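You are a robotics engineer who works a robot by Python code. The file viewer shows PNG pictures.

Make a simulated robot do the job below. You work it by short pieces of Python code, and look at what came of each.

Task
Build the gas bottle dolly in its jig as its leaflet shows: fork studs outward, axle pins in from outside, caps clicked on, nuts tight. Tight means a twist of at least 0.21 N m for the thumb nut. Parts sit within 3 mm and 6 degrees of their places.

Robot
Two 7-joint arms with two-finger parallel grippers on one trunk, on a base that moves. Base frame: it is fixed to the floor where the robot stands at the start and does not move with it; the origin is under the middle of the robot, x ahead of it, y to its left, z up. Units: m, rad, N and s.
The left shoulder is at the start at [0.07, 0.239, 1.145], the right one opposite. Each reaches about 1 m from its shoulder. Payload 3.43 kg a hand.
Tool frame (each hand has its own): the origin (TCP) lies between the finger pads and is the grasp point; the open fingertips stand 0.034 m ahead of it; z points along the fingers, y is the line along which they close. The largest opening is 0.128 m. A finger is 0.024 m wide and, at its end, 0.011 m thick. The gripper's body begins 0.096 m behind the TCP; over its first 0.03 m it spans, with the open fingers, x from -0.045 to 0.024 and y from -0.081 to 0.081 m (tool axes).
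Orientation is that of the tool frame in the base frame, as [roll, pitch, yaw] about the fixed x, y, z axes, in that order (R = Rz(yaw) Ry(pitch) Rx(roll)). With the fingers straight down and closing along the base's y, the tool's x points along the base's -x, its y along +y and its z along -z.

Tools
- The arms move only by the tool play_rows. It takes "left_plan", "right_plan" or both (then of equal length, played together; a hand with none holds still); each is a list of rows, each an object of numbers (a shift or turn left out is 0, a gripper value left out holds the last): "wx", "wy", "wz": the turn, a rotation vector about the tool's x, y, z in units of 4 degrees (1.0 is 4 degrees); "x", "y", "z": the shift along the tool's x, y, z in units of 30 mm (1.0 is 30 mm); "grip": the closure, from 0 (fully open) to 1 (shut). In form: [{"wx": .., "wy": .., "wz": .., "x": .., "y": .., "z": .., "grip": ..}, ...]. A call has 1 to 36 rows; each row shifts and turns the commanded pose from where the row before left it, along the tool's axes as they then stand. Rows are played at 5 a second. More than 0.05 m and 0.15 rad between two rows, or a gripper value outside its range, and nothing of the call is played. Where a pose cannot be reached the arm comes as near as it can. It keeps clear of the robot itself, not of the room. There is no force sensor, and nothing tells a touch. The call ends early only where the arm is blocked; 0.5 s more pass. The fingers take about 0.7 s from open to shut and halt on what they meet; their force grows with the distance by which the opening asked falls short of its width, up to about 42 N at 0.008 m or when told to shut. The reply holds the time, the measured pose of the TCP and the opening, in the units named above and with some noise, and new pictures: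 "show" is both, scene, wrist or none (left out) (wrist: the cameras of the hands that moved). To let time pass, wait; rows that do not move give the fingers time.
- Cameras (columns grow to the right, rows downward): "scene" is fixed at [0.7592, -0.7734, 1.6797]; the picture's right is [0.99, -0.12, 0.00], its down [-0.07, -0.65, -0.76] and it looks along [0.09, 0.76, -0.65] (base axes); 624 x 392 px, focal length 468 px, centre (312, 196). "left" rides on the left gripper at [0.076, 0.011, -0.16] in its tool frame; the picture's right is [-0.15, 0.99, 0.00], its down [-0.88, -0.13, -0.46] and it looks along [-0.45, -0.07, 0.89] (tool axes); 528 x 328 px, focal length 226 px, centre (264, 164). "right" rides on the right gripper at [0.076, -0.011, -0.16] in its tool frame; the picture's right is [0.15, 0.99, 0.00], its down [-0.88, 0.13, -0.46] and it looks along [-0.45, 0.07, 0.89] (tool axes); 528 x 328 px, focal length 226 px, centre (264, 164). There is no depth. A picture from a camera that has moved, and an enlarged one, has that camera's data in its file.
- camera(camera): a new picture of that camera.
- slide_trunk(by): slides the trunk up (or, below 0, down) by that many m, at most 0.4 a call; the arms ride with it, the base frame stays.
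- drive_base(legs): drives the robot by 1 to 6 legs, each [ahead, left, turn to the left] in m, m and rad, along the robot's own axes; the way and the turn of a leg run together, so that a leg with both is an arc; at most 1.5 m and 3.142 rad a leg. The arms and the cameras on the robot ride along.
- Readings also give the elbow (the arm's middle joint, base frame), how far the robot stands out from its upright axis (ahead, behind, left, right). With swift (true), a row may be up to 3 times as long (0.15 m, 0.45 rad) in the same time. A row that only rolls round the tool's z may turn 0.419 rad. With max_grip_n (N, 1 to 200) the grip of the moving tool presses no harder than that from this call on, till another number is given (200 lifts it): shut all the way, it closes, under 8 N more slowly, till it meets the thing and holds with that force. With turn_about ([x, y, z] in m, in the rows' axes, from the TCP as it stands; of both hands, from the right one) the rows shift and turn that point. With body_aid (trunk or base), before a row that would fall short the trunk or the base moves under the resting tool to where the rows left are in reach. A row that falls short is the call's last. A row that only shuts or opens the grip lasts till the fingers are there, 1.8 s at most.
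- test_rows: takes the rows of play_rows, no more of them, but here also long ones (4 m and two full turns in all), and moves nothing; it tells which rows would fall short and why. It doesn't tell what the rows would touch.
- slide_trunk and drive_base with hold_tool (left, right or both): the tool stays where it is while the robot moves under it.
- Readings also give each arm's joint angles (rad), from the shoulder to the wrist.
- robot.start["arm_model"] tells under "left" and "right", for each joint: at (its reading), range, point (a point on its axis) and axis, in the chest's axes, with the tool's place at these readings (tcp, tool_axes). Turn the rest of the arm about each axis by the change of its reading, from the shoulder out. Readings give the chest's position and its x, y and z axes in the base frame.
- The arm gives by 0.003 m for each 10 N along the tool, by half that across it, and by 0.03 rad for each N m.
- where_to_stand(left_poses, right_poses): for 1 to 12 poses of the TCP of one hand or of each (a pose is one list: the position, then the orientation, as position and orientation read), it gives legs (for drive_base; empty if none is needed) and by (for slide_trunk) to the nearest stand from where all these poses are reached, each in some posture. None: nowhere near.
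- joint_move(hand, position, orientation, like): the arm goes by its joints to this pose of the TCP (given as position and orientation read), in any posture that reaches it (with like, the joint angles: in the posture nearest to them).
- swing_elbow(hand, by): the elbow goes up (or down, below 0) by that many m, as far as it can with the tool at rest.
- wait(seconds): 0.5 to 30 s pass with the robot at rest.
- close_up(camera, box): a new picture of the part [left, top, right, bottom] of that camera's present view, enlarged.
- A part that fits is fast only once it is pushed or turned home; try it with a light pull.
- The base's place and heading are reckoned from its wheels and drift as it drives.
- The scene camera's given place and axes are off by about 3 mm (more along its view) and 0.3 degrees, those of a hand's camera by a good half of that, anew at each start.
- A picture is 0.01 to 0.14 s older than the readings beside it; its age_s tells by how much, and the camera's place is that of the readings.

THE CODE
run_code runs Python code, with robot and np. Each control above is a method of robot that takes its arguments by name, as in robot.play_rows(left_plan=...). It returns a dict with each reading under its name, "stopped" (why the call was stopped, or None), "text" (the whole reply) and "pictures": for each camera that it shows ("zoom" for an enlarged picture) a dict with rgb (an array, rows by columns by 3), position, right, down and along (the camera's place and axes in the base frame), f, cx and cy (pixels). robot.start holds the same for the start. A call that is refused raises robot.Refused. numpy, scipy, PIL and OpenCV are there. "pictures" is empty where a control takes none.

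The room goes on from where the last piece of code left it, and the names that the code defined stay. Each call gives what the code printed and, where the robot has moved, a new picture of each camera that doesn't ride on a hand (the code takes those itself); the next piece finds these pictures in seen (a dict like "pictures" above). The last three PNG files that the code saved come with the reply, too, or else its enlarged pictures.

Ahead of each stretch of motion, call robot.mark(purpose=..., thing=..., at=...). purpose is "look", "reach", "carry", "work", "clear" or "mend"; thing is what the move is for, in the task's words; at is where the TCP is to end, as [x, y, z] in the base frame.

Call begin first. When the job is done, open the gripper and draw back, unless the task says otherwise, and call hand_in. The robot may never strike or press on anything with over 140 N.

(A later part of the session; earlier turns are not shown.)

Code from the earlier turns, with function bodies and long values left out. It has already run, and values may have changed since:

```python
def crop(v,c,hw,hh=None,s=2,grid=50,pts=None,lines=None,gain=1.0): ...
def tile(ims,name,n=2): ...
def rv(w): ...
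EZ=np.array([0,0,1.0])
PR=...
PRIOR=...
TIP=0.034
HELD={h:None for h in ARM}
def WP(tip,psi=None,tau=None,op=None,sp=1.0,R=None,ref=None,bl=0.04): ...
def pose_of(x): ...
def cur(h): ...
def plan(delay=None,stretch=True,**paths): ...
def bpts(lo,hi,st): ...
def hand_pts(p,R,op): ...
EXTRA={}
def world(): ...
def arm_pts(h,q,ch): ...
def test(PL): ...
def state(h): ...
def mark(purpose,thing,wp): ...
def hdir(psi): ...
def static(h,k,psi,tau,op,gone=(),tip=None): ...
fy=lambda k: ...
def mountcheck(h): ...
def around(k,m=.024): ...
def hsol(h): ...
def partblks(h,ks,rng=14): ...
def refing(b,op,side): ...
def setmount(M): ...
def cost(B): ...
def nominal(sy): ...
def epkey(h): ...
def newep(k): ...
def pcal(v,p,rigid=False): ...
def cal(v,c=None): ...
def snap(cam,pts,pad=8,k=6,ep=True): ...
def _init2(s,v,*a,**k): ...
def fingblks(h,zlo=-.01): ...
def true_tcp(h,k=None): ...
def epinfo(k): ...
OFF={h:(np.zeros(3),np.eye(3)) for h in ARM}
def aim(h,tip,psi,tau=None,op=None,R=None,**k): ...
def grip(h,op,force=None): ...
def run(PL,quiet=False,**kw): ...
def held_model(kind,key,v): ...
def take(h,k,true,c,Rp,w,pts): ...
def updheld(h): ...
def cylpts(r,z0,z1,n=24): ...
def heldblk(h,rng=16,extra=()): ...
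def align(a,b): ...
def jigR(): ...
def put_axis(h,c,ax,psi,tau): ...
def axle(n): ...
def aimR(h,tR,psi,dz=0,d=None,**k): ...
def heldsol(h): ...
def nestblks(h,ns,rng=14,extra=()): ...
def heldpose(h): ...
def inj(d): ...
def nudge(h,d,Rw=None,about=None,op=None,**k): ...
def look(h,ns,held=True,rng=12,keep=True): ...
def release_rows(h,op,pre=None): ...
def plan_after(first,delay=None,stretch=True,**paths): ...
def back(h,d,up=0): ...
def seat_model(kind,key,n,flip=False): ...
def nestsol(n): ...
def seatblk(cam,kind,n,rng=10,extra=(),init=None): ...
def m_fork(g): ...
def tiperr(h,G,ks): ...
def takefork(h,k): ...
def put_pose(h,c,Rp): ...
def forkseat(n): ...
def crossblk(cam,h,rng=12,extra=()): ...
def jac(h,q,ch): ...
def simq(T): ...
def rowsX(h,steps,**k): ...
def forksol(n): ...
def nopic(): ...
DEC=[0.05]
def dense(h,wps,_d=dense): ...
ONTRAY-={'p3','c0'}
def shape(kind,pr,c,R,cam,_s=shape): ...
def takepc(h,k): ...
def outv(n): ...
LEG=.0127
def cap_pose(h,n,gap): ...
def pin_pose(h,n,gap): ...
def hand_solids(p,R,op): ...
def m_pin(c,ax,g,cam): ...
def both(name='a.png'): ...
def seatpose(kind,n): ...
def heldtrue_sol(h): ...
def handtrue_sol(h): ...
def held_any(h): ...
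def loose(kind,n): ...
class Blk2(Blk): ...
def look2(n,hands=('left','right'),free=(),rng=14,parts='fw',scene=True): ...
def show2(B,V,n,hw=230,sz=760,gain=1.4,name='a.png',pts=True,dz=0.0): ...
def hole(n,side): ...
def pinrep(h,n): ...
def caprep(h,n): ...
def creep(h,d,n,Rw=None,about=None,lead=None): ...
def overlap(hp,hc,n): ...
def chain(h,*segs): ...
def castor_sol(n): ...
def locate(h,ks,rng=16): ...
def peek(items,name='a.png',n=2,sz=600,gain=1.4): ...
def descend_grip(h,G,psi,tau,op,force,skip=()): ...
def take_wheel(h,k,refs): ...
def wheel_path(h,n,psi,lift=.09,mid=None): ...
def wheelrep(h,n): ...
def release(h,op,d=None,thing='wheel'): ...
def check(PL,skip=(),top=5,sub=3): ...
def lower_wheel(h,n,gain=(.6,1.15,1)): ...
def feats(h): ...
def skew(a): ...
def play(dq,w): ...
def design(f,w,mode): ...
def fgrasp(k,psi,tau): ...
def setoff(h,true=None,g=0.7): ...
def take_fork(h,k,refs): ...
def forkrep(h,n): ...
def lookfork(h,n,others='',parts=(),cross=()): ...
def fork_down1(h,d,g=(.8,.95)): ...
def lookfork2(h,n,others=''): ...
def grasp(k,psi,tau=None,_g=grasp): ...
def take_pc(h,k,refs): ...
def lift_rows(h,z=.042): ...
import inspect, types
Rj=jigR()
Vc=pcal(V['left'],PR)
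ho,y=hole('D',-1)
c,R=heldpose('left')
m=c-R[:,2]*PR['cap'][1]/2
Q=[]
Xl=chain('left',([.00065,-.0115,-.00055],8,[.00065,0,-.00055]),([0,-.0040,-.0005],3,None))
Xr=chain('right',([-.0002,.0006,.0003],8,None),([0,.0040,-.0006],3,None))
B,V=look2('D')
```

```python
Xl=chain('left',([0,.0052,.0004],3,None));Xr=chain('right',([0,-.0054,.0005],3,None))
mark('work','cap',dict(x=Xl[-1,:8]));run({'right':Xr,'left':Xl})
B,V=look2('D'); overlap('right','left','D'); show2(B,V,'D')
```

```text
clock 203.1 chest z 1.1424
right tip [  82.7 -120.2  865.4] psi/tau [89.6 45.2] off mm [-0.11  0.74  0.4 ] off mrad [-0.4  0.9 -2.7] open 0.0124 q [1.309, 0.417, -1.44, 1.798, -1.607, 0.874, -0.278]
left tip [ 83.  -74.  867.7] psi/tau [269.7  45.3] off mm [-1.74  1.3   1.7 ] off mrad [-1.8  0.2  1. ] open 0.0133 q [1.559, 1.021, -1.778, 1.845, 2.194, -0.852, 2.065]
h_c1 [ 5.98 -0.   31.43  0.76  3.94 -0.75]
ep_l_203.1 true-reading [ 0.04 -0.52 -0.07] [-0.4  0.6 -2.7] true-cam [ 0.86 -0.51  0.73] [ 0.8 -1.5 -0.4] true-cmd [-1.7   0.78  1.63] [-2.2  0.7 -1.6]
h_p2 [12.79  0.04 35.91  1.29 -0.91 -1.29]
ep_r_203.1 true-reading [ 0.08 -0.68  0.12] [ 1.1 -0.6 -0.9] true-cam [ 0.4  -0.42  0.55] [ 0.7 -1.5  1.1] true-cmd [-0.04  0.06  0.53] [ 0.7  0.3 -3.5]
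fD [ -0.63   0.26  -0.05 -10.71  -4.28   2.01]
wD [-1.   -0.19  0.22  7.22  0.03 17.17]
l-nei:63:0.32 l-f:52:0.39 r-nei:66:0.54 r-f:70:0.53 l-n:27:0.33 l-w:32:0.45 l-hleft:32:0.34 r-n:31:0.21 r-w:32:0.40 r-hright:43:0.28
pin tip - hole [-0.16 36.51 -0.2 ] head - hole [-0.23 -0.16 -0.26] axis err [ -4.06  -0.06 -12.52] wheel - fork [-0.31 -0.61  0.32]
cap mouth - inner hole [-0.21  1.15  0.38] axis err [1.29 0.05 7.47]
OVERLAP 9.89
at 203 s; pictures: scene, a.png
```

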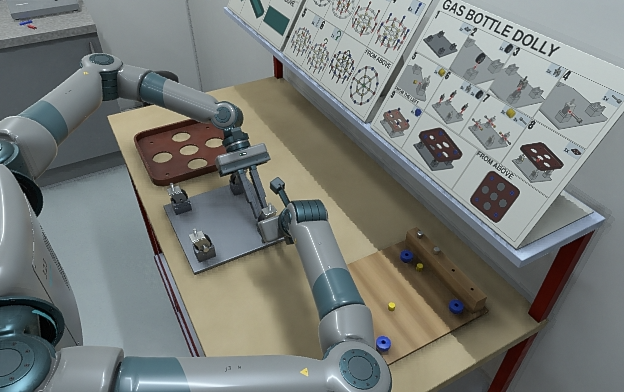

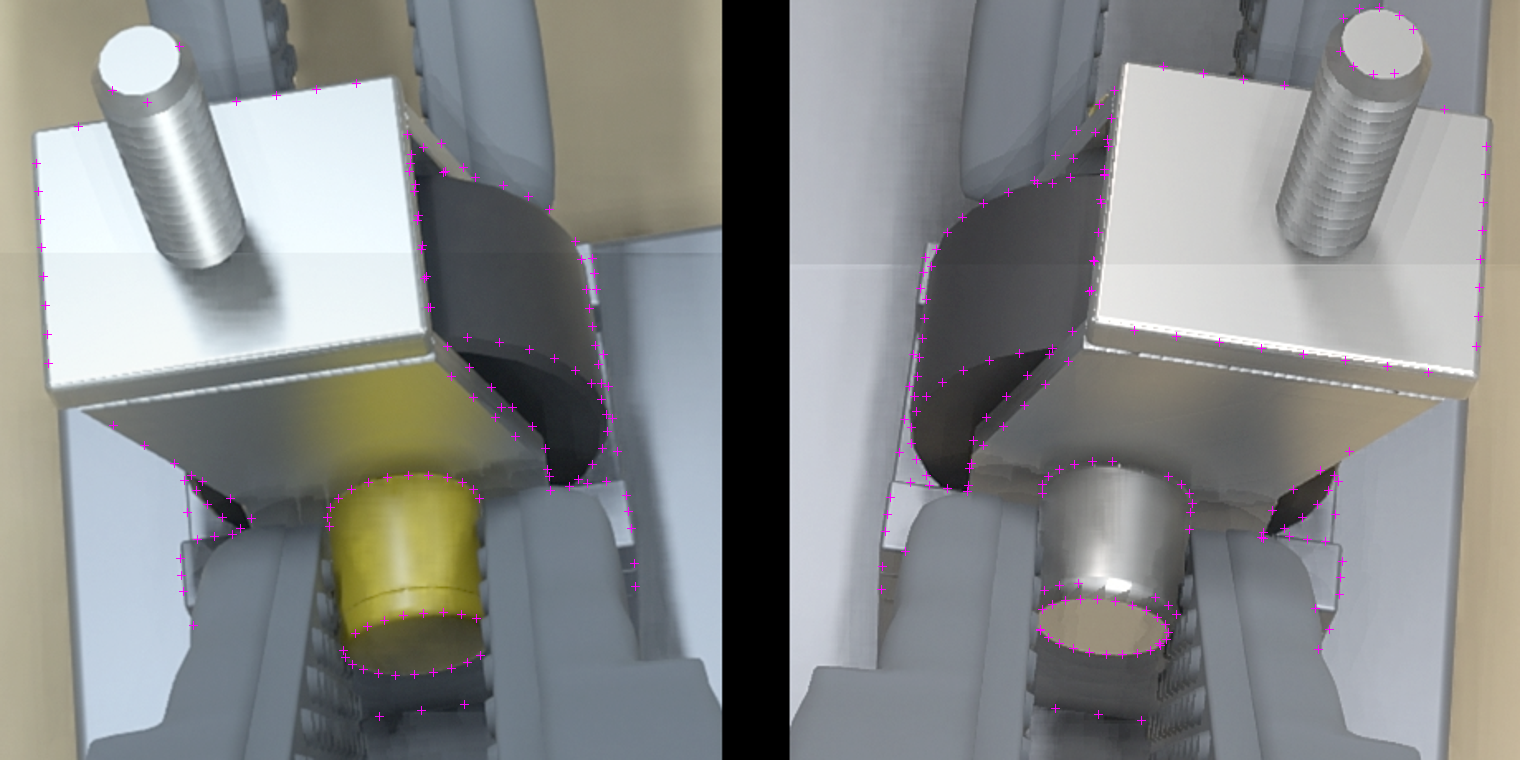

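```python
EXTRA['pD']=castor_sol('D')
print(ONTRAY, list(EXTRA))
for k in('p0','p1'):
    for psi in(150,160,170,180): static('left',k,psi,-45,.028)
for psi in(150,165,180,195,210): static('right','c2',psi,-45,.028)
for psi in(175,180,185,190,195): static('right','c3',psi,-45,.022,gone=('p0',))
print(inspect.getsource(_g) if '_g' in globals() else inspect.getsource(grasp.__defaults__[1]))
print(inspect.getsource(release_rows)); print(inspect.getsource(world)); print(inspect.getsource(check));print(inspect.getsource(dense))
```

```text
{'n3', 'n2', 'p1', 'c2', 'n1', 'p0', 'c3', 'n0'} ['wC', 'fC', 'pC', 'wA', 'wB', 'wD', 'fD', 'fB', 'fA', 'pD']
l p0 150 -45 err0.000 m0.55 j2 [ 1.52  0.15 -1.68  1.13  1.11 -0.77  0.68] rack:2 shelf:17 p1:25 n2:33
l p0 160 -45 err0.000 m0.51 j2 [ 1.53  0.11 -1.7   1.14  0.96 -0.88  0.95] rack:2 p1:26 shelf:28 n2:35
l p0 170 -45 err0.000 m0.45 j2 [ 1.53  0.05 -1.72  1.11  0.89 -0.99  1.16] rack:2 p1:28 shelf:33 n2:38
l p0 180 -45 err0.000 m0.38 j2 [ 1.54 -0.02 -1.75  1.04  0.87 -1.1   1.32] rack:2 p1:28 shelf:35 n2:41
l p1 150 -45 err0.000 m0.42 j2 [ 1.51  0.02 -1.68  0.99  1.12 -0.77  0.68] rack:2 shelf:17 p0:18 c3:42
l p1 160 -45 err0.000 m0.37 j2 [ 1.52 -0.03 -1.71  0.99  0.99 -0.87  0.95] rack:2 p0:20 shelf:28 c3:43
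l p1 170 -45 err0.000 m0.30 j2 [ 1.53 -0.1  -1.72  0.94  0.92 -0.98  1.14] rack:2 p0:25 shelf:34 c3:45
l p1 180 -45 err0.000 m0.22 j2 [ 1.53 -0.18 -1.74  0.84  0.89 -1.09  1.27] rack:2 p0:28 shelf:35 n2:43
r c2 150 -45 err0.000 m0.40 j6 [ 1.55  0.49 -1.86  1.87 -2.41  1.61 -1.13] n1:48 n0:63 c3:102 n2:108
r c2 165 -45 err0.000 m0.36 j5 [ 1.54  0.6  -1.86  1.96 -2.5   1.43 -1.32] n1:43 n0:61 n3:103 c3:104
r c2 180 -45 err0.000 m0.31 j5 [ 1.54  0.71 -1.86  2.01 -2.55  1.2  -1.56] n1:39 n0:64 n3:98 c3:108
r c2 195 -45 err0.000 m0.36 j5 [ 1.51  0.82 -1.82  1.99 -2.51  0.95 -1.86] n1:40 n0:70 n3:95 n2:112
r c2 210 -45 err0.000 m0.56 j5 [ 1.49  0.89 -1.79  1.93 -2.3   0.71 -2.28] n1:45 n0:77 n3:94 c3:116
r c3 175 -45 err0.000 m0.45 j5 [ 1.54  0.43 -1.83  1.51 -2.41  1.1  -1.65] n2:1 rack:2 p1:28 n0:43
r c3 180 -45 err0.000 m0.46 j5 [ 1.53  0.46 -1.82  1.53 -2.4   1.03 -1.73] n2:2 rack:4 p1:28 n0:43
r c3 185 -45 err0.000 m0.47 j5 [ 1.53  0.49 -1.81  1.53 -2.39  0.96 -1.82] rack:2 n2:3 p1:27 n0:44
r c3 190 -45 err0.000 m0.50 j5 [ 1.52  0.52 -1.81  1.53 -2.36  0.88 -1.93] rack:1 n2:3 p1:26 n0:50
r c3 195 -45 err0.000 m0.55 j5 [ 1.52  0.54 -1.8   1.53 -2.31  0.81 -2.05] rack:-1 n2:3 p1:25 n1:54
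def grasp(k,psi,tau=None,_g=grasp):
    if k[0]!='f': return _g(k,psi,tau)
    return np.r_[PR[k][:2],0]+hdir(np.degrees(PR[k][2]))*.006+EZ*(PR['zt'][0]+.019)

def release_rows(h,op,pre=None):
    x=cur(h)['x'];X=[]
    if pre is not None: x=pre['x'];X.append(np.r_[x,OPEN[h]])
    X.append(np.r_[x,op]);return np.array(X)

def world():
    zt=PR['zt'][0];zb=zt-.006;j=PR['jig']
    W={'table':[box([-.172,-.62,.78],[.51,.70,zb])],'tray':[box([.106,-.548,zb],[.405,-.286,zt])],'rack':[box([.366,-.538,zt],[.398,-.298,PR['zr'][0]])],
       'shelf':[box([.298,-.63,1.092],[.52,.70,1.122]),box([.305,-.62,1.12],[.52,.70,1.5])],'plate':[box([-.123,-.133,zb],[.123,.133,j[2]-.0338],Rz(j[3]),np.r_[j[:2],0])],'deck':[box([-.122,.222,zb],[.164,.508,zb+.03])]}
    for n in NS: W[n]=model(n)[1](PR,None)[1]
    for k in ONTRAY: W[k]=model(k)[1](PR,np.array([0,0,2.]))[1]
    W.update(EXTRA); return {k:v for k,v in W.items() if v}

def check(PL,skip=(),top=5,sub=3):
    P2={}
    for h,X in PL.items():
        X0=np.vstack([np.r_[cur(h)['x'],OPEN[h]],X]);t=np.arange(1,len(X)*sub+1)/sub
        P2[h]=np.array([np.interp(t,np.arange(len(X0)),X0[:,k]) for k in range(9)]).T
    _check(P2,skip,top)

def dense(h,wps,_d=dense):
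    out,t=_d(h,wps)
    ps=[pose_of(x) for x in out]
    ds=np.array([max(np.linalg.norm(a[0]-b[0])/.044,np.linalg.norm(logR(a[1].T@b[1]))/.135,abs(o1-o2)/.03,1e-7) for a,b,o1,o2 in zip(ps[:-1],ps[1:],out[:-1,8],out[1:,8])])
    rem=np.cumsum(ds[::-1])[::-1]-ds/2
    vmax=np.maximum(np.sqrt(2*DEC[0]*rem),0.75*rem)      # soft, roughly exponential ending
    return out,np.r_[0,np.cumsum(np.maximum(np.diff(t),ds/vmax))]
at 203 s; pictures: none, as the robot has not moved
```

```python
first={h:release_rows(h,.028) for h in('left','right')}
sv=dict(HELD);HELD['left']=HELD['right']=None
psiL=165;G=grasp('p0',psiL,-45);print(G)
DEC[0]=.08
tl=cur('left')['x'][:3];tr=cur('right')['x'][:3]
L=[nudge('left',back('left',.035,.012),op=.028,sp=.5,bl=.02),WP([.11,-.04,.975],255,28,.028),WP([.25,-.22,.965],195,-20,.028),aim('left',G+[-.025,0,.045],psiL,-45,.028,bl=.02),aim('left',G+EZ*.020,psiL,-45,.028,sp=.5)]
Rr=[nudge('right',back('right',.04,.008),op=.028,sp=.5,bl=.02),WP([.08,-.30,.96],95,35,.028),WP([.10,-.60,.98],100,15,.028)]
PL=plan_after(first,left=L,right=Rr,stretch=False)
check(PL,skip=('pD',));print(len(PL['left']));test(PL)
HELD.update(sv)
```

```text
[ 0.3898 -0.3295  0.8821]
left rows 78 ikerr 0.0000 margin (0.24, 6, 33) q [ 1.51  0.08 -1.6   1.13  0.88 -1.    1.  ] | fD:1.6@2 D:4.8@2 wD:5.2@2 shelf:8.2@64 p0:10.9@77
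right rows 78 ikerr 0.0000 margin (0.28, 6, 44) q [ 1.55  1.02 -1.28  1.66 -1.32  1.73 -1.06] | fD:1.7@2 D:4.3@2 wD:5.4@2 plate:25.1@2 table:35.2@2
  between arms 34 mm @2
26
  test: every row is in reach
at 203 s; pictures: scene
```

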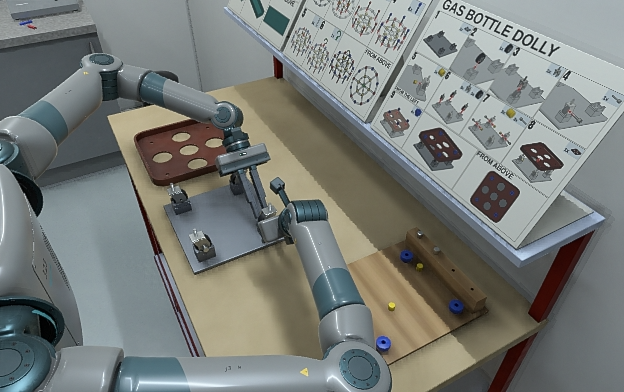

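```python
HELD['left']=HELD['right']=None
L=[nudge('left',back('left',.035,.012),op=.028,sp=.5,bl=.02),WP([.11,-.04,.97],252,25,.028),WP([.25,-.22,.945],190,-28,.028),aim('left',G+[-.03,.004,.030],psiL,-45,.028,bl=.02),aim('left',G+EZ*.018,psiL,-45,.028,sp=.5)]
PL=plan_after(first,left=L,right=Rr,stretch=False)
check(PL,skip=('pD',));test(PL)
```

```text
left rows 78 ikerr 0.0000 margin (0.25, 6, 33) q [ 1.51  0.08 -1.62  1.13  0.89 -0.99  1.01] | fD:1.6@2 D:4.8@2 wD:5.2@2 p0:9.3@77 shelf:18.7@77
right rows 78 ikerr 0.0000 margin (0.28, 6, 44) q [ 1.55  1.02 -1.28  1.66 -1.32  1.73 -1.06] | fD:1.7@2 D:4.3@2 wD:5.4@2 plate:25.1@2 table:35.2@2
  between arms 34 mm @2
  test: every row is in reach
at 203 s; pictures: scene
```

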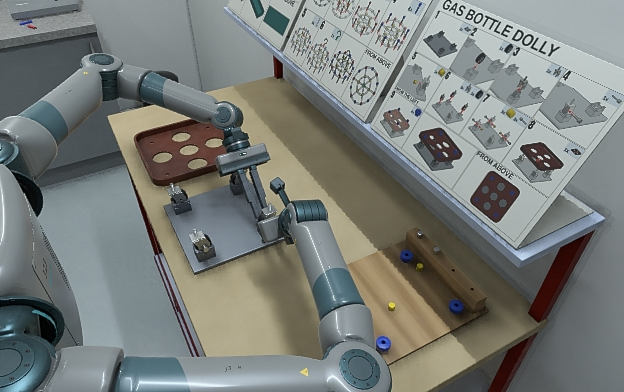

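```python
mark('clear','cap',L[0]);run({h:X[:1] for h,X in PL.items()},quiet=True)
mark('reach','axle pin',aim('left',G,psiL,-45));run({h:X[1:] for h,X in PL.items()})
b=locate('left',['p0','p1','c3','n2'])
peek([('left',np.r_[PR['p0'],.88],.035),('scene',axle('D'),.04)])
```

```text
clock 209.7 chest z 1.1464
left tip [ 390.5 -331.9  900. ] psi/tau [165.1 -44.9] off mm [-0.27 -0.95  1.13] off mrad [-2.5  4.6 -0.1] open 0.0282 q [1.695, 0.058, -1.969, 1.164, 1.087, -0.808, 1.194]
right tip [  97.9 -599.9  980.6] psi/tau [100.   15.2] off mm [-2.13  0.13  0.59] off mrad [ 3.3 -0.   0.2] open 0.0286 q [1.62, 1.031, -1.372, 1.684, -1.285, 1.677, -1.047]
p0:48:0.76 p1:47:0.93 c3:44:0.64 n2:24:0.55
ep_l_209.7 true-reading [-0.82  0.91 -0.53] [3.3 1.7 4.3] true-cam [-0.34  0.53 -1.28] [ 3.6  1.3 -0.4] true-cmd [-1.09 -0.04  0.6 ] [0.8 6.3 4.2]
at 210 s; pictures: scene, a.png
```

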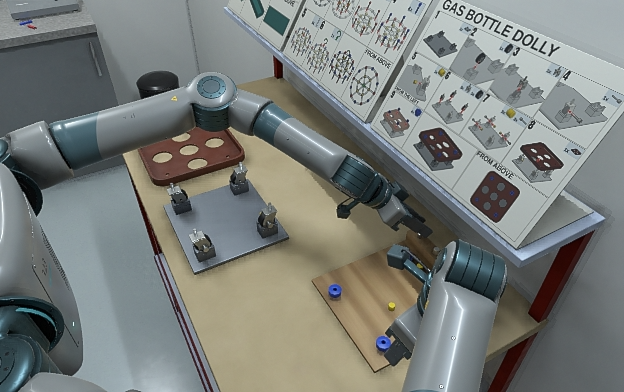

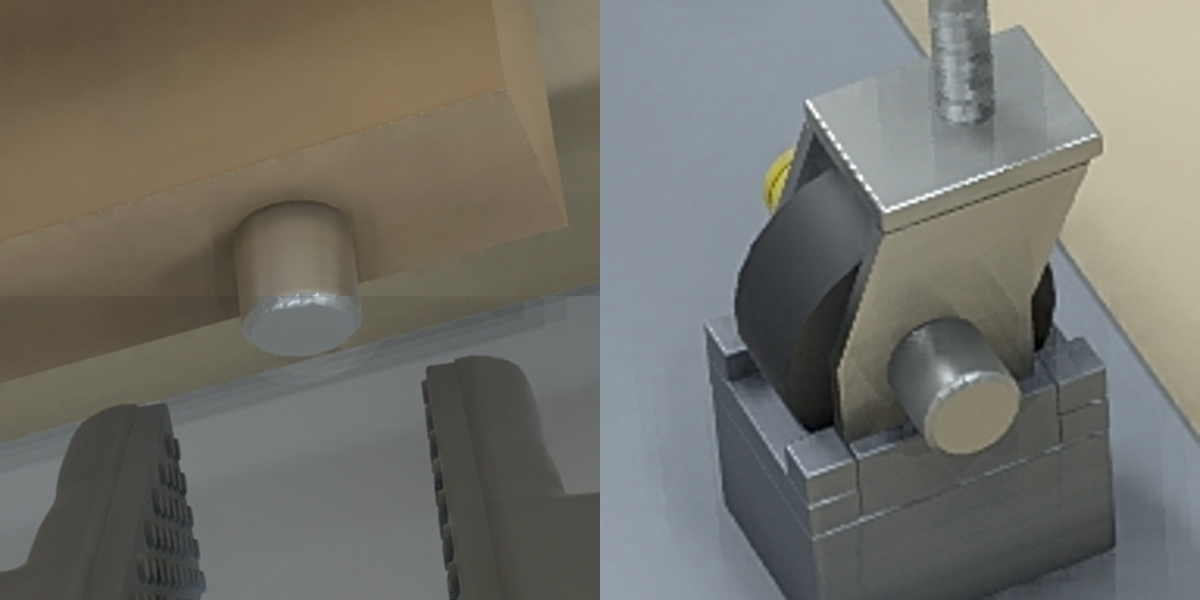

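```python
descend_grip('left',G,psiL,-45,.028,36,skip=('p0',))
hb=take_pc('left','p0',['p1','c3','n2'])
print(PR['h_p0']*1000)
peek([('left',np.r_[PR['p0'],.88],.03),('scene',np.r_[PR['p0'],.88],.04)])
```

```text
left offset [-1.06  0.42  0.78] [-0.6  4.2  1.6]
left rows 12 ikerr 0.0000 margin (0.47, 2, 3) q [ 1.56  0.08 -1.77  1.13  0.95 -0.89  1.09] | rack:1.5@11 shelf:20.2@0 p1:26.5@9 n2:37.0@11 tray:45.4@11
  between arms 227 mm @0
clock 212.6 chest z 1.144
left tip [ 389.8 -329.   882. ] psi/tau [164.5 -45.3] off mm [-1.03  0.87  0.68] off mrad [-1.4 -0.4 -7. ] open 0.0122 q [1.679, 0.063, -1.991, 1.169, 1.056, -0.778, 1.22]
p1:47:0.67 c3:45:0.55 n2:24:0.55
ep_l_212.6 true-reading [-0.42  0.17  0.24] [2.4 0.5 3.3] true-cam [-0.19 -0.21  0.64] [ 3.5 -1.3  1.5] true-cmd [-1.45  1.04  0.92] [ 1.   0.1 -3.7]
h_p0 [12.37  0.   37.19  0.    0.    0.  ]
h_p0 [12.75 -0.12 37.21  0.56 -5.24 -0.56] +- [0.18 0.09 0.45 4.55 4.96 4.55]
l:h_p0:25:0.12
[12.7477 -0.1243 37.2149  0.5566 -5.2413 -0.5601]
at 213 s; pictures: scene, a.png
```

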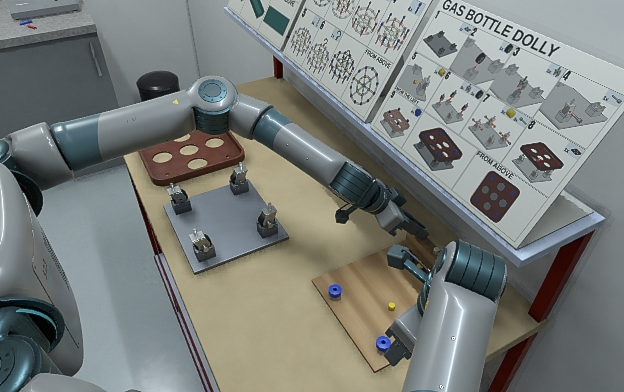

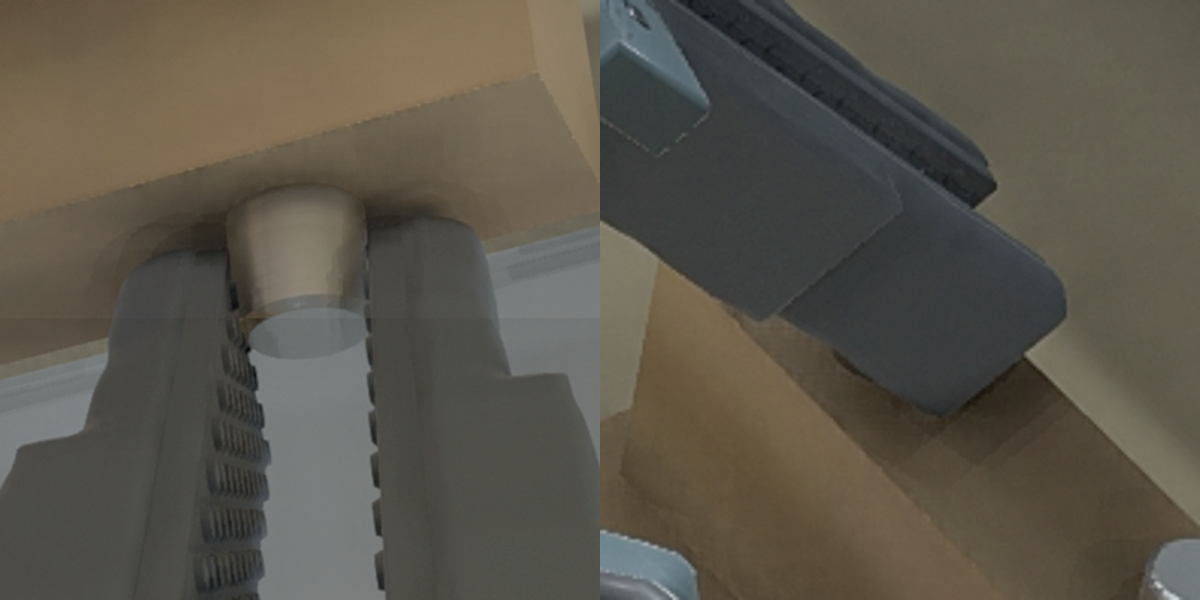

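```python
DEC[0]=.07
tpA=pin_pose('left','A',.0415);print(tpA[0])
OFF['left']=(np.array([-.0011,.0015,.0012]),rv(np.array([-.002,.002,-.001])))
psiR=160;Gc=grasp('c2',psiR,-45);print(Gc)
first={'left':lift_rows('left')}
tl=pose_of(first['left'][-1]);tl=tl[0]+tl[1][:,2]*TIP
L=[WP(tl+[-.075,.025,.012],170,-42,0.,bl=.02),WP([.16,-.10,.985],215,-5,0.),WP([-.04,.15,.985],262,38,0.),aimR('left',tpA,270,d=[0,.018,.035],op=0.,bl=.025),aimR('left',tpA,270,op=0.,sp=.5)]
Rr=[WP([.17,-.50,.92],140,-25,.028),aim('right',Gc+[-.008,0,.04],psiR,-45,.028,bl=.015),aim('right',Gc+EZ*.018,psiR,-45,.028,sp=.5)]
PL=plan_after(first,left=L,right=Rr,delay={'right':7},stretch=False)
check(PL,skip=('rack',));print(len(PL['left']));test(PL)
```

```text
[-0.0808  0.1584  0.8668]
[ 0.2279 -0.4434  0.8378]
left rows 93 ikerr 0.0000 margin (0.19, 6, 44) q [ 1.16  1.61 -1.42  1.9   2.32 -1.18  1.6 ] | fA:2.9@92 shelf:3.3@19 A:4.2@92 wA:6.7@92 tray:7.3@0
right rows 93 ikerr 0.0000 margin (0.24, 6, 46) q [ 1.53  0.56 -1.79  1.95 -2.47  1.54 -1.3 ] | c2:8.8@86 tray:19.7@86 table:25.7@86 n1:47.8@68 n0:72.2@86
  between arms 209 mm @24
31
  test: every row is in reach
at 213 s; pictures: scene
```

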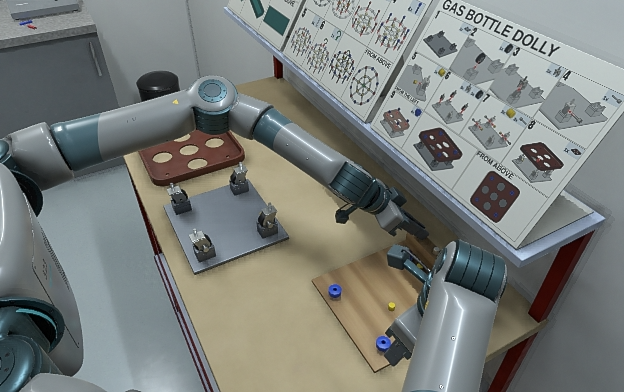

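```python
first={'left':lift_rows('left',.0415)}
tl=pose_of(first['left'][-1]);tl=tl[0]+tl[1][:,2]*TIP
L[0]=WP(tl+[-.08,.025,.001],168,-45,0.,bl=.02)
PL=plan_after(first,left=L,right=Rr,delay={'right':7},stretch=False)
check(PL,skip=('rack',));check({'left':PL['left'][5:12]},top=3);test(PL)
```

```text
left rows 93 ikerr 0.0000 margin (0.19, 6, 46) q [ 1.16  1.61 -1.42  1.9   2.32 -1.18  1.6 ] | fA:2.9@92 shelf:4.1@14 A:4.2@92 wA:6.7@92 tray:7.3@0
right rows 93 ikerr 0.0000 margin (0.24, 6, 46) q [ 1.53  0.56 -1.79  1.95 -2.47  1.54 -1.3 ] | c2:8.8@86 tray:19.7@86 table:25.7@86 n1:47.8@68 n0:72.2@86
  between arms 217 mm @21
left rows 21 ikerr 0.0000 margin (0.33, 6, 20) q [ 1.54  0.3  -1.39  1.6   1.09 -1.68  1.41] | rack:-15.8@0 shelf:7.3@3 tray:19.5@0
  between arms 217 mm @6
  test: every row is in reach
at 213 s; pictures: scene
```

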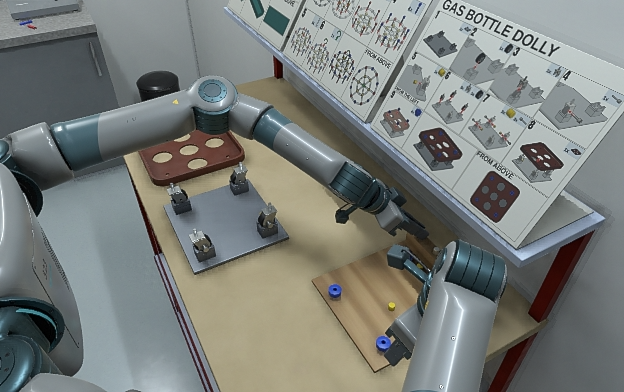

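```python
mark('carry','axle pin',aimR('left',tpA,270));run(PL)
b=locate('right',['c2','n1','n3','c3'])
B,V=look2('A',hands=('left',)); pinrep('left','A'); show2(B,V,'A')
peek([('right',np.r_[PR['c2'],.835],.035)],name='b.png',n=1)
```

```text
clock 220.1 chest z 1.1466
left tip [-81.5 158.4 867.6] psi/tau [269.4  45. ] off mm [-1.75  1.47  2.08] off mrad [ 0.1  3.1 -1.5] open 0.0122 q [1.709, 1.62, -1.939, 1.92, 2.29, -1.203, 1.63]
right tip [ 227.7 -444.3  856.5] psi/tau [159.7 -45.1] off mm [-0.42 -1.84  1.01] off mrad [-5.6  2.3 -6.1] open 0.0286 q [1.545, 0.572, -1.81, 1.96, -2.463, 1.539, -1.285]
c2:46:0.46 n1:24:0.37 n3:0:nan c3:48:0.47
ep_r_220.1 true-reading [0.05 0.29 0.28] [ 1.  -1.   0.8] true-cam [-0.65  1.55 -0.72] [-1.2 -1.   0.1] true-cmd [-0.37 -1.56  1.29] [-4.6  1.3 -5.3]
h_p0 [13.02 -0.09 36.52  1.33 -9.92 -1.33]
ep_l_220.1 true-reading [0.7  0.76 0.09] [ 0.4 -0.3  1.4] true-cam [ 0.82  0.29 -0.65] [ 2.2 -0.6  0.1] true-cmd [-1.05  2.24  2.17] [ 0.6  2.8 -0.1]
fA [  0.37  -0.45   0.42   3.89   2.89 -14.38]
wA [ 1.14 -0.67  0.38  9.21 -0.01 -5.44]
l-nei:79:0.45 l-f:80:0.47 l-n:52:0.33 l-w:28:0.55 l-hleft:93:0.39 s-hleft:24:0.54
pin tip - hole [-0.49  6.31  0.93] head - hole [-0.57 42.98  1.2 ] axis err [-16.31   0.08   3.39] wheel - fork [ 0.73 -0.17  0.  ]
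at 220 s; pictures: scene, a.png, b.png
```

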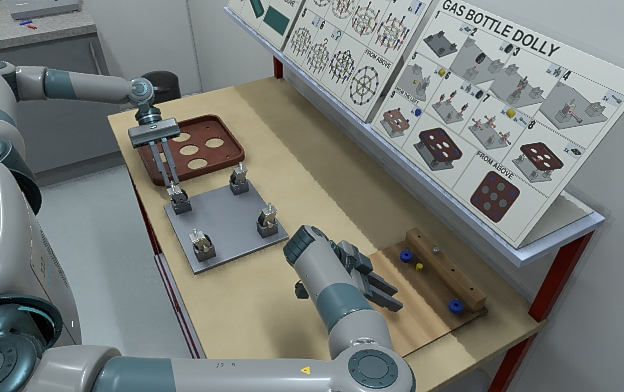

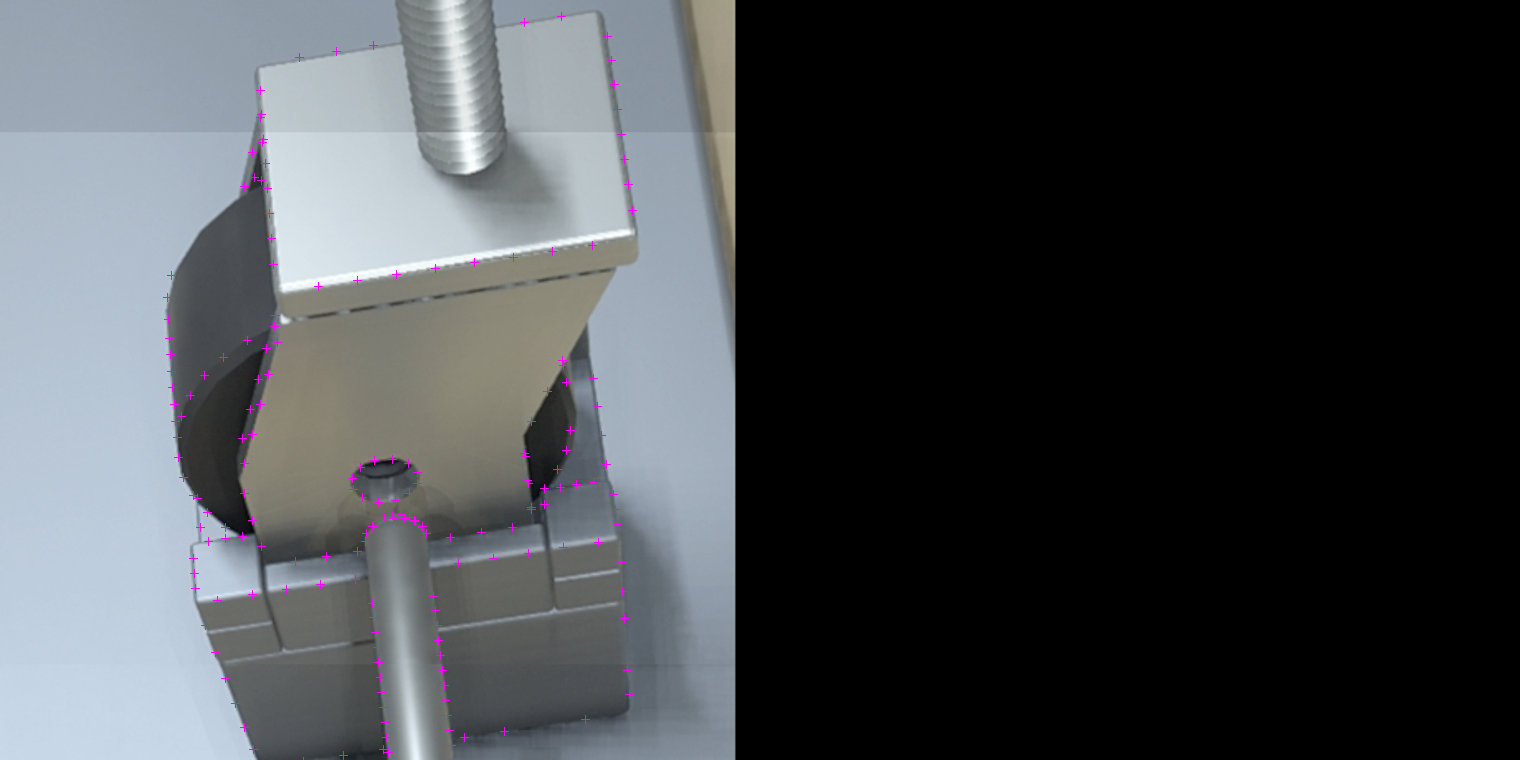

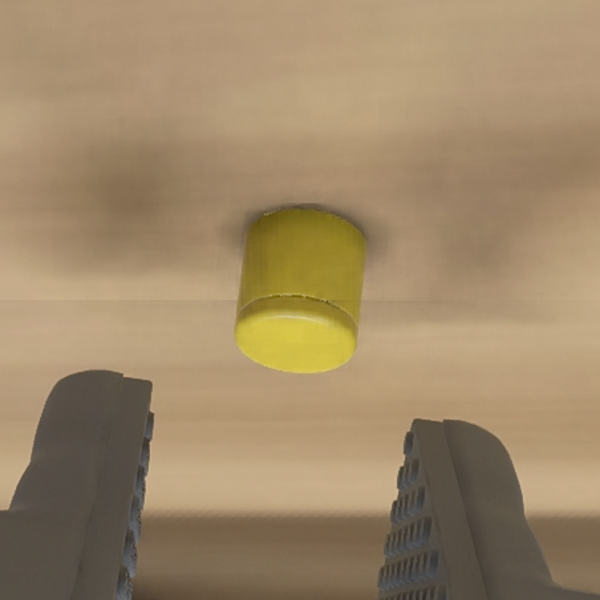

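```python
mark('reach','cap',aim('right',Gc,psiR,-45))
descend_grip('right',Gc,psiR,-45,.028,36,skip=('c2',))
hb=take_pc('right','c2',['n1','c3','n2'])
peek([('right',np.r_[PR['c2'],.835],.025),('scene',np.r_[PR['c2'],.835],.04)])
```

```text
right offset [-0.32 -1.39  0.99] [-2.3  1.7 -3.1]
right rows 12 ikerr 0.0000 margin (0.37, 5, 6) q [ 1.53  0.56 -1.85  1.93 -2.49  1.49 -1.26] | tray:0.9@11 table:6.9@11 n1:45.6@11 n0:59.4@11 c3:102.4@11
  between arms 359 mm @0
clock 222.2 chest z 1.1467
right tip [ 226.9 -442.8  838.7] psi/tau [160.2 -45.3] off mm [-1.27 -0.7   1.88] off mrad [-3.4 -2.8  0.6] open 0.0132 q [1.517, 0.571, -1.824, 1.951, -2.499, 1.52, -1.272]
n1:24:0.22 c3:51:0.80 n2:24:0.31
ep_r_222.2 true-reading [ 0.45 -1.21 -0.3 ] [ 0.4  0.1 -1. ] true-cam [-0.5   0.08 -0.65] [ 0.6 -1.2  0.5] true-cmd [-0.81 -1.92  1.58] [-3.  -2.7 -0.5]
h_c2 [ 7.71  0.   32.21  0.    0.    0.  ]
h_c2 [ 7.56 -0.05 32.5  -0.06  3.91  0.07] +- [0.13 0.06 0.37 4.76 5.04 4.76]
r:h_c2:29:0.48
at 222 s; pictures: scene, a.png
```

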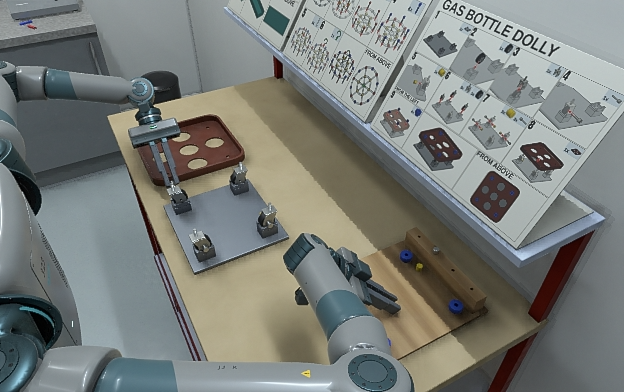

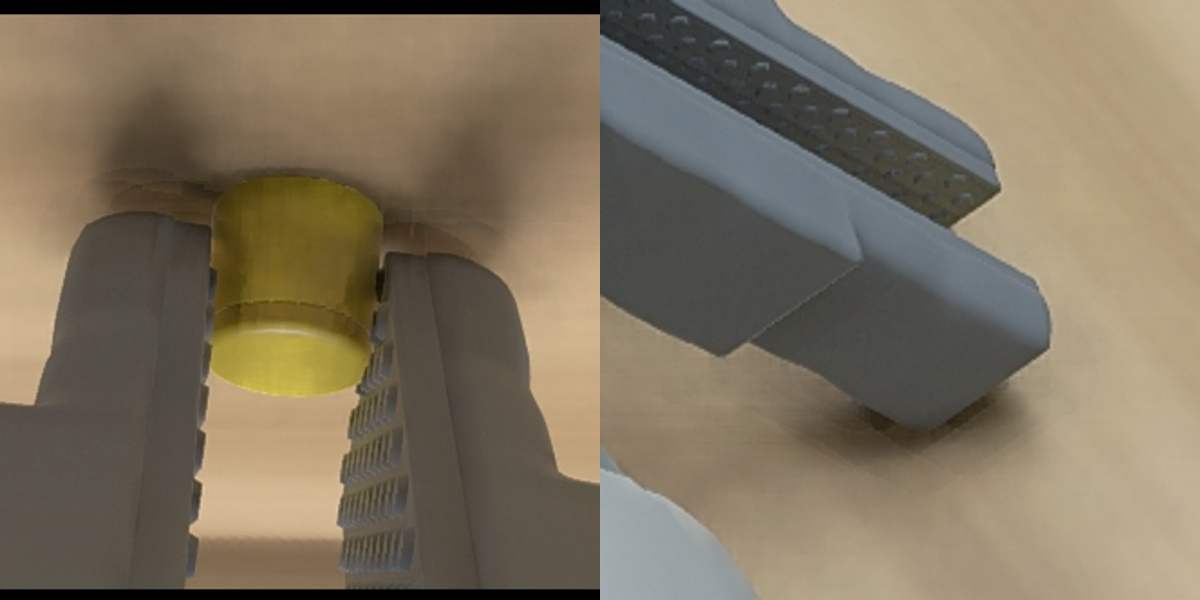

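```python
OFF['right']=(np.array([.0002,-.0010,.0007]),rv(np.array([0,.001,-.002])))
tc=cap_pose('right','A',.0165);print(tc[0]);DEC[0]=.07
Rr=[nudge('right',[-.005,.003,.04],op=0.,sp=.6,bl=.02),WP([.12,-.27,.975],130,-5,0.),WP([-.05,-.03,.975],95,38,0.),aimR('right',tc,90,d=[0,-.014,.035],op=0.,bl=.025),aimR('right',tc,90,op=0.,sp=.5)]
PL=plan(right=Rr);check(PL);print(len(PL['right']));test(PL)
```

```text
[-0.0813  0.0525  0.8672]
right rows 69 ikerr 0.0000 margin (0.2, 6, 21) q [ 1.53 -0.   -1.78  1.93 -2.1   0.7   0.6 ] | tray:0.6@0 table:6.6@0 A:11.5@68 fA:15.5@68 wA:19.2@68
  between arms 92 mm @68
23
  test: every row is in reach
at 222 s; pictures: scene
```

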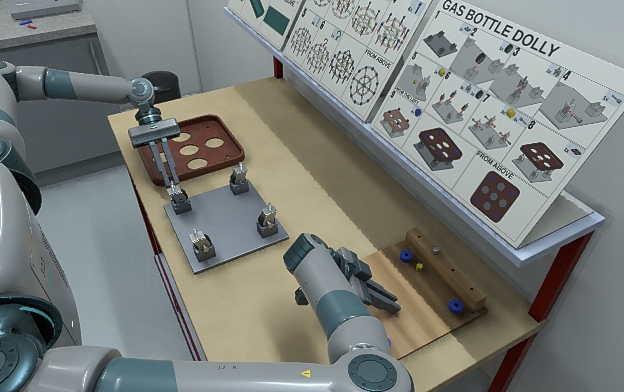

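```python
mark('carry','cap',aimR('right',tc,90));run(PL)
B,V=look2('A'); pinrep('left','A'); caprep('right','A'); show2(B,V,'A')
```

```text
clock 227.2 chest z 1.1448
right tip [-82.   52.9 869.6] psi/tau [89.8 44.2] off mm [-0.53 -0.61  3.18] off mrad [-5.1  1.4  1.7] open 0.0131 q [1.236, 0.016, -1.48, 1.946, -2.115, 1.031, 0.361]
h_p0 [ 13.01  -0.08  36.54   1.35 -11.44  -1.35]
ep_l_227.2 true-reading [0.57 0.88 0.09] [-0.3 -0.8  1.7] true-cam [ 0.77  0.39 -0.56] [ 1.6 -1.   0.5] true-cmd [-0.73  2.39  1.87] [-0.2  2.4  0.2]
h_c2 [ 7.7  -0.05 31.92  1.68 -3.95 -1.69]
ep_r_227.2 true-reading [ 0.78 -1.1  -1.43] [-0.3 -1.9 -0.8] true-cam [1.34 0.52 0.53] [-0.5 -2.9 -0. ] true-cmd [ 0.25 -1.71  1.76] [-5.4 -0.4  0.9]
fA [ 0.42 -0.43  0.52  2.12 -0.21 -7.47]
wA [  1.03  -0.62   0.28   6.38  -0.02 -11.98]
l-nei:77:0.53 l-f:77:0.43 r-nei:79:0.27 r-f:74:0.68 l-n:53:0.58 l-w:29:0.66 l-hleft:88:0.33 r-n:48:0.47 r-w:29:0.44 r-hleft:55:0.18 r-hright:30:0.31 s-hleft:15:0.42
pin tip - hole [-0.1   6.42  0.52] head - hole [-0.18 43.09  0.81] axis err [-9.82 -0.    5.92] wheel - fork [ 0.61 -0.16 -0.2 ]
cap mouth - inner hole [ -0.32 -16.98   1.  ] axis err [12.83  0.07 15.41]
at 227 s; pictures: scene, a.png
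```

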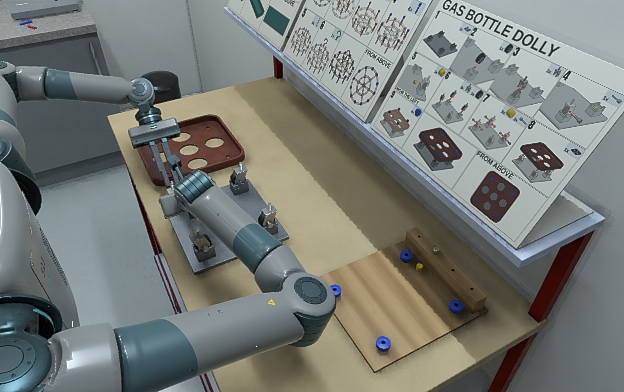

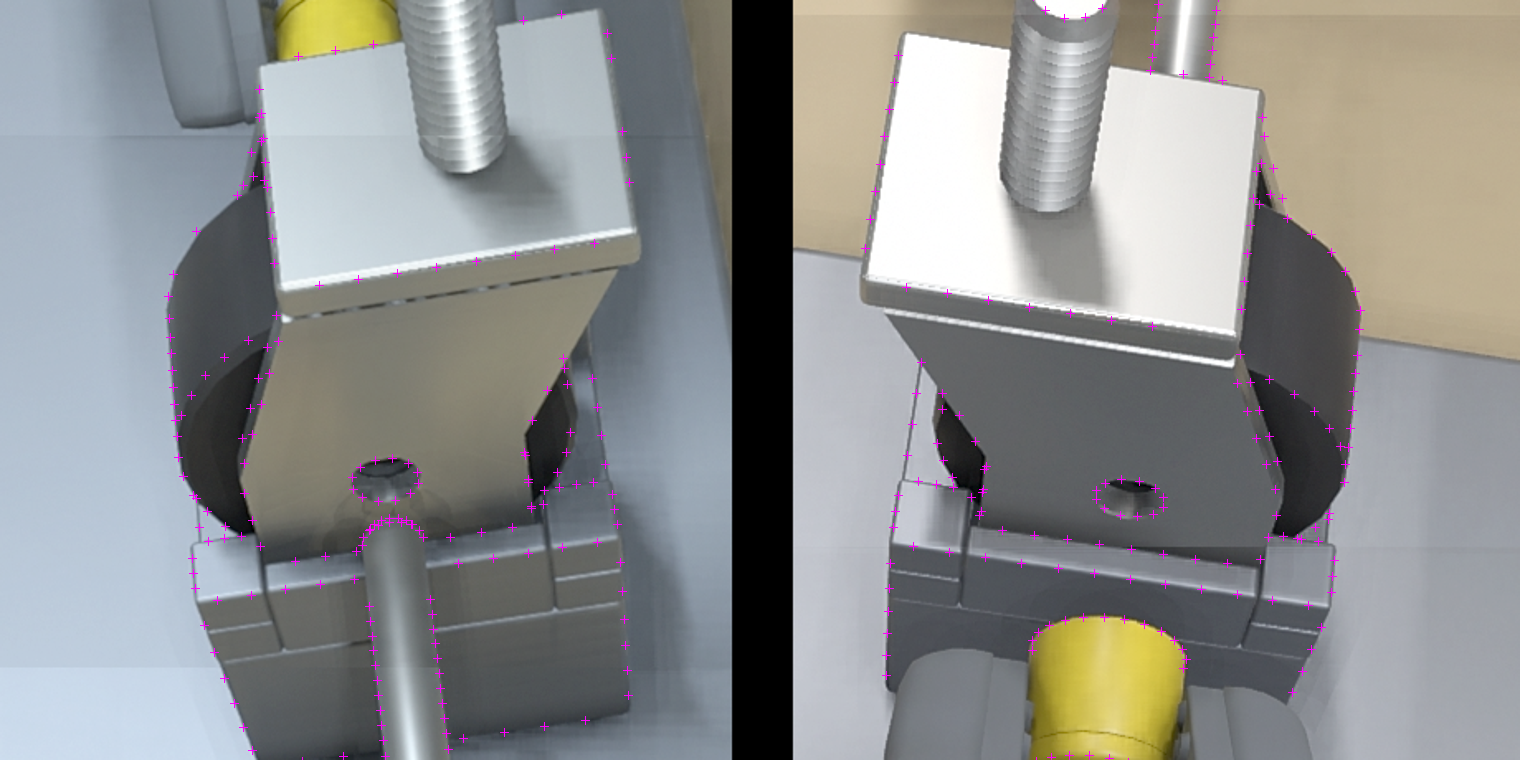

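```python
key='h_p0';PRIOR[key]=(PR[key].copy(),np.array([.00015,.0001,.00015,.002,.002,.002]))
c,R=heldpose('left');tip=c-R[:,2]*PR['pin'][3]
X=creep('left',Rj@np.array([.00015,-.0130,-.0005]),9,Rw=rv(Rj@np.array([-.004,0,-.003])),about=tip,lead=Rj@np.array([.00015,0,-.0005]))
mark('work','axle pin',dict(x=X[-1,:8]));run({'left':X})
B,V=look2('A'); pinrep('left','A'); caprep('right','A'); show2(B,V,'A')
```

```text
clock 229.4 chest z 1.1448
left tip [-82.7 144.5 866.4] psi/tau [269.6  45. ] off mm [-3.21  0.59  1.49] off mrad [3.1 3.1 3.5] open 0.0122 q [1.7, 1.611, -1.936, 1.957, 2.278, -1.169, 1.665]
h_p0 [ 13.07  -0.09  36.43   1.16 -10.97  -1.16]
ep_l_229.4 true-reading [1.94 1.11 0.03] [ 0.5 -0.7 -0.2] true-cam [ 0.36  1.41 -0.92] [ 0.7 -1.1  0.8] true-cmd [-1.27  1.7   1.52] [3.7 2.4 3.3]
h_c2 [ 7.69 -0.06 31.96  1.07 -4.38 -1.08]
ep_r_229.4 true-reading [ 0.78 -1.26 -1.16] [-0.5 -0.4 -0.1] true-cam [1.4  0.34 0.74] [-0.2 -1.5  0.8] true-cmd [ 0.75 -1.96  1.52] [-5.6  1.   1.6]
fA [  0.5   -0.53   0.52   0.25  -0.24 -10.72]
wA [ 0.79 -0.6   0.32  2.14 -0.01 -7.15]
l-nei:77:0.54 l-f:68:0.44 r-nei:79:0.29 r-f:76:0.72 l-n:50:0.52 l-w:33:0.61 l-hleft:74:0.25 r-n:48:0.47 r-w:28:0.37 r-hleft:35:0.83 r-hright:33:0.34
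pin tip - hole [-0.46 -7.2  -0.34] head - hole [-0.53 29.47 -0.07] axis err [-12.87   0.03   7.12] wheel - fork [ 0.29 -0.07 -0.16]
cap mouth - inner hole [  0.14 -17.14   0.71] axis err [15.97  0.05 14.17]
at 229 s; pictures: scene, a.png
```

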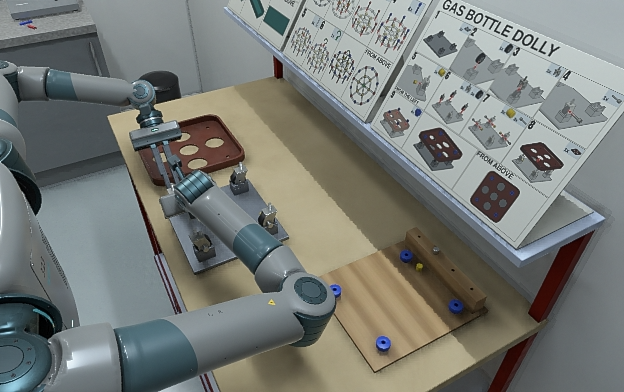

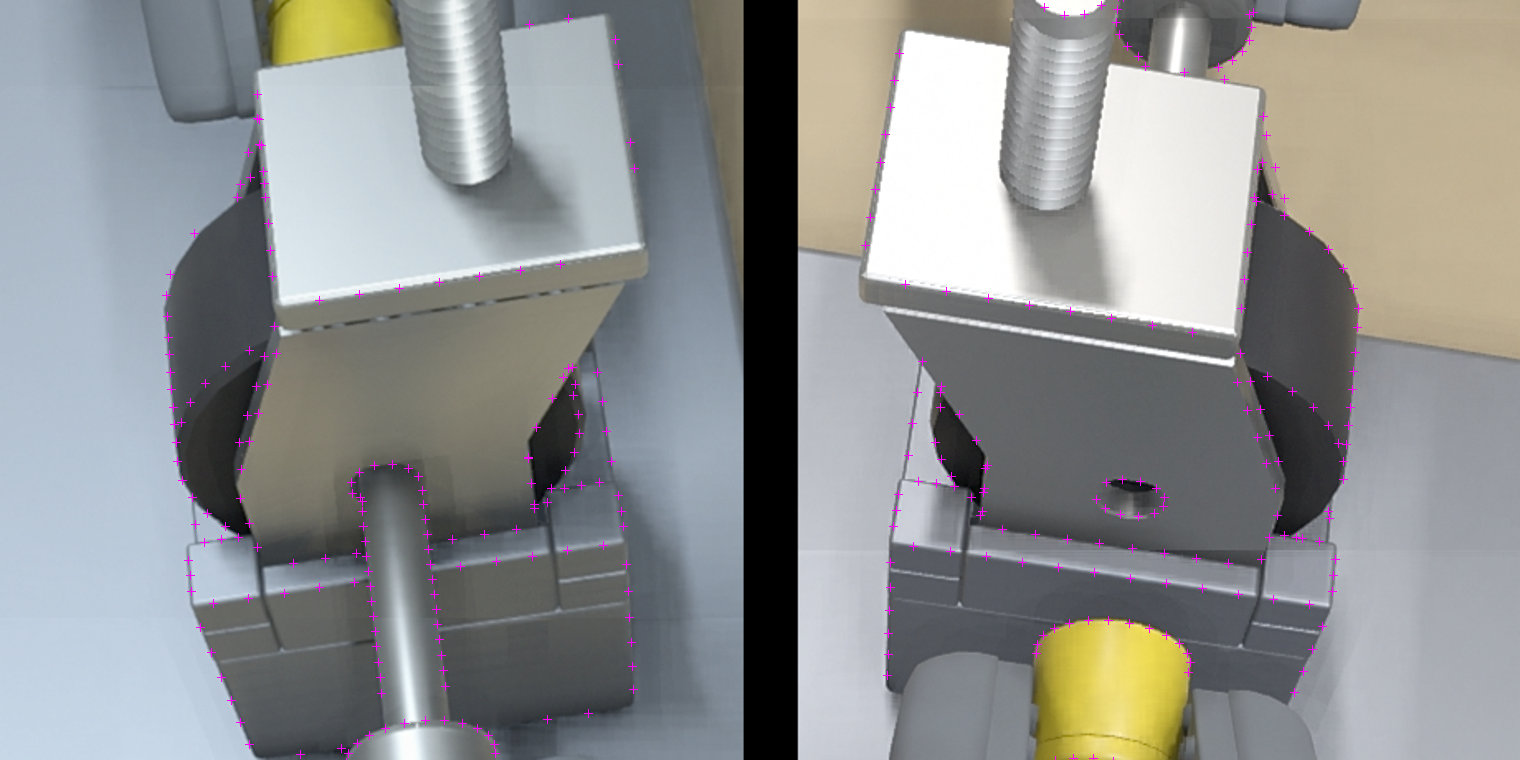

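```python
c,R=heldpose('right');m=c-R[:,2]*PR['cap'][1]/2
Xl=creep('left',Rj@np.array([.00015,-.0288,.0002]),10,lead=Rj@np.array([.00015,0,.0002]))
Xr=creep('right',Rj@np.array([-.0002,.0045,-.0006]),10,Rw=rv(Rj@np.array([.014,0,0])),about=m,lead=Rj@np.array([-.0002,0,-.0006]))
mark('work','axle pin',dict(x=Xl[-1,:8]));run({'right':Xr,'left':Xl})
B,V=look2('A'); overlap('left','right','A'); show2(B,V,'A')
```

```text
clock 232.0 chest z 1.1424
right tip [-82.6  57.3 866.1] psi/tau [89.9 45.1] off mm [-0.91 -0.79  0.39] off mrad [-3.1  4.3  3.6] open 0.0131 q [1.236, 0.01, -1.487, 1.937, -2.121, 1.011, 0.365]
left tip [-81.9 115.4 866.1] psi/tau [269.6  45.1] off mm [-2.38  0.35  1.01] off mrad [2.1 3.1 4.5] open 0.0122 q [1.686, 1.59, -1.923, 2.025, 2.255, -1.11, 1.735]
h_p0 [ 12.99  -0.07  36.51   1.31 -11.62  -1.32]
ep_l_232.0 true-reading [0.65 1.87 0.58] [ 0.5 -1.6 -0.9] true-cam [ 0.36  0.97 -0.98] [ 1.2 -2.2 -2. ] true-cmd [-1.73  2.22  1.59] [2.7 1.6 3.5]
h_c2 [ 7.66 -0.02 32.09  1.99 -4.95 -2.01]
ep_r_232.0 true-reading [ 0.9  -0.5   0.13] [-0.2 -3.2 -2.5] true-cam [-0.22 -0.33  1.1 ] [ 0.1 -2.3 -0.8] true-cmd [-0.01 -1.3   0.52] [-3.3  1.1  1. ]
fA [ 0.25 -0.42  0.41  3.34 -1.6  -7.79]
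wA [  0.37  -0.44   0.03   1.52  -0.   -13.96]
l-nei:81:0.58 l-f:60:0.59 r-nei:78:0.27 r-f:67:0.60 l-n:24:0.27 l-w:33:0.67 l-hleft:44:0.31 r-n:42:0.23 r-w:27:0.44 r-hright:32:0.40
pin tip - hole [ -0.47 -35.55  -0.11] head - hole [-0.57  1.13  0.15] axis err [-10.41   0.01   3.69] wheel - fork [ 0.14  0.03 -0.34]
cap mouth - inner hole [ -0.57 -11.97  -0.81] axis err [13.75 -0.02  1.49]
OVERLAP -1.90
at 232 s; pictures: scene, a.png
```

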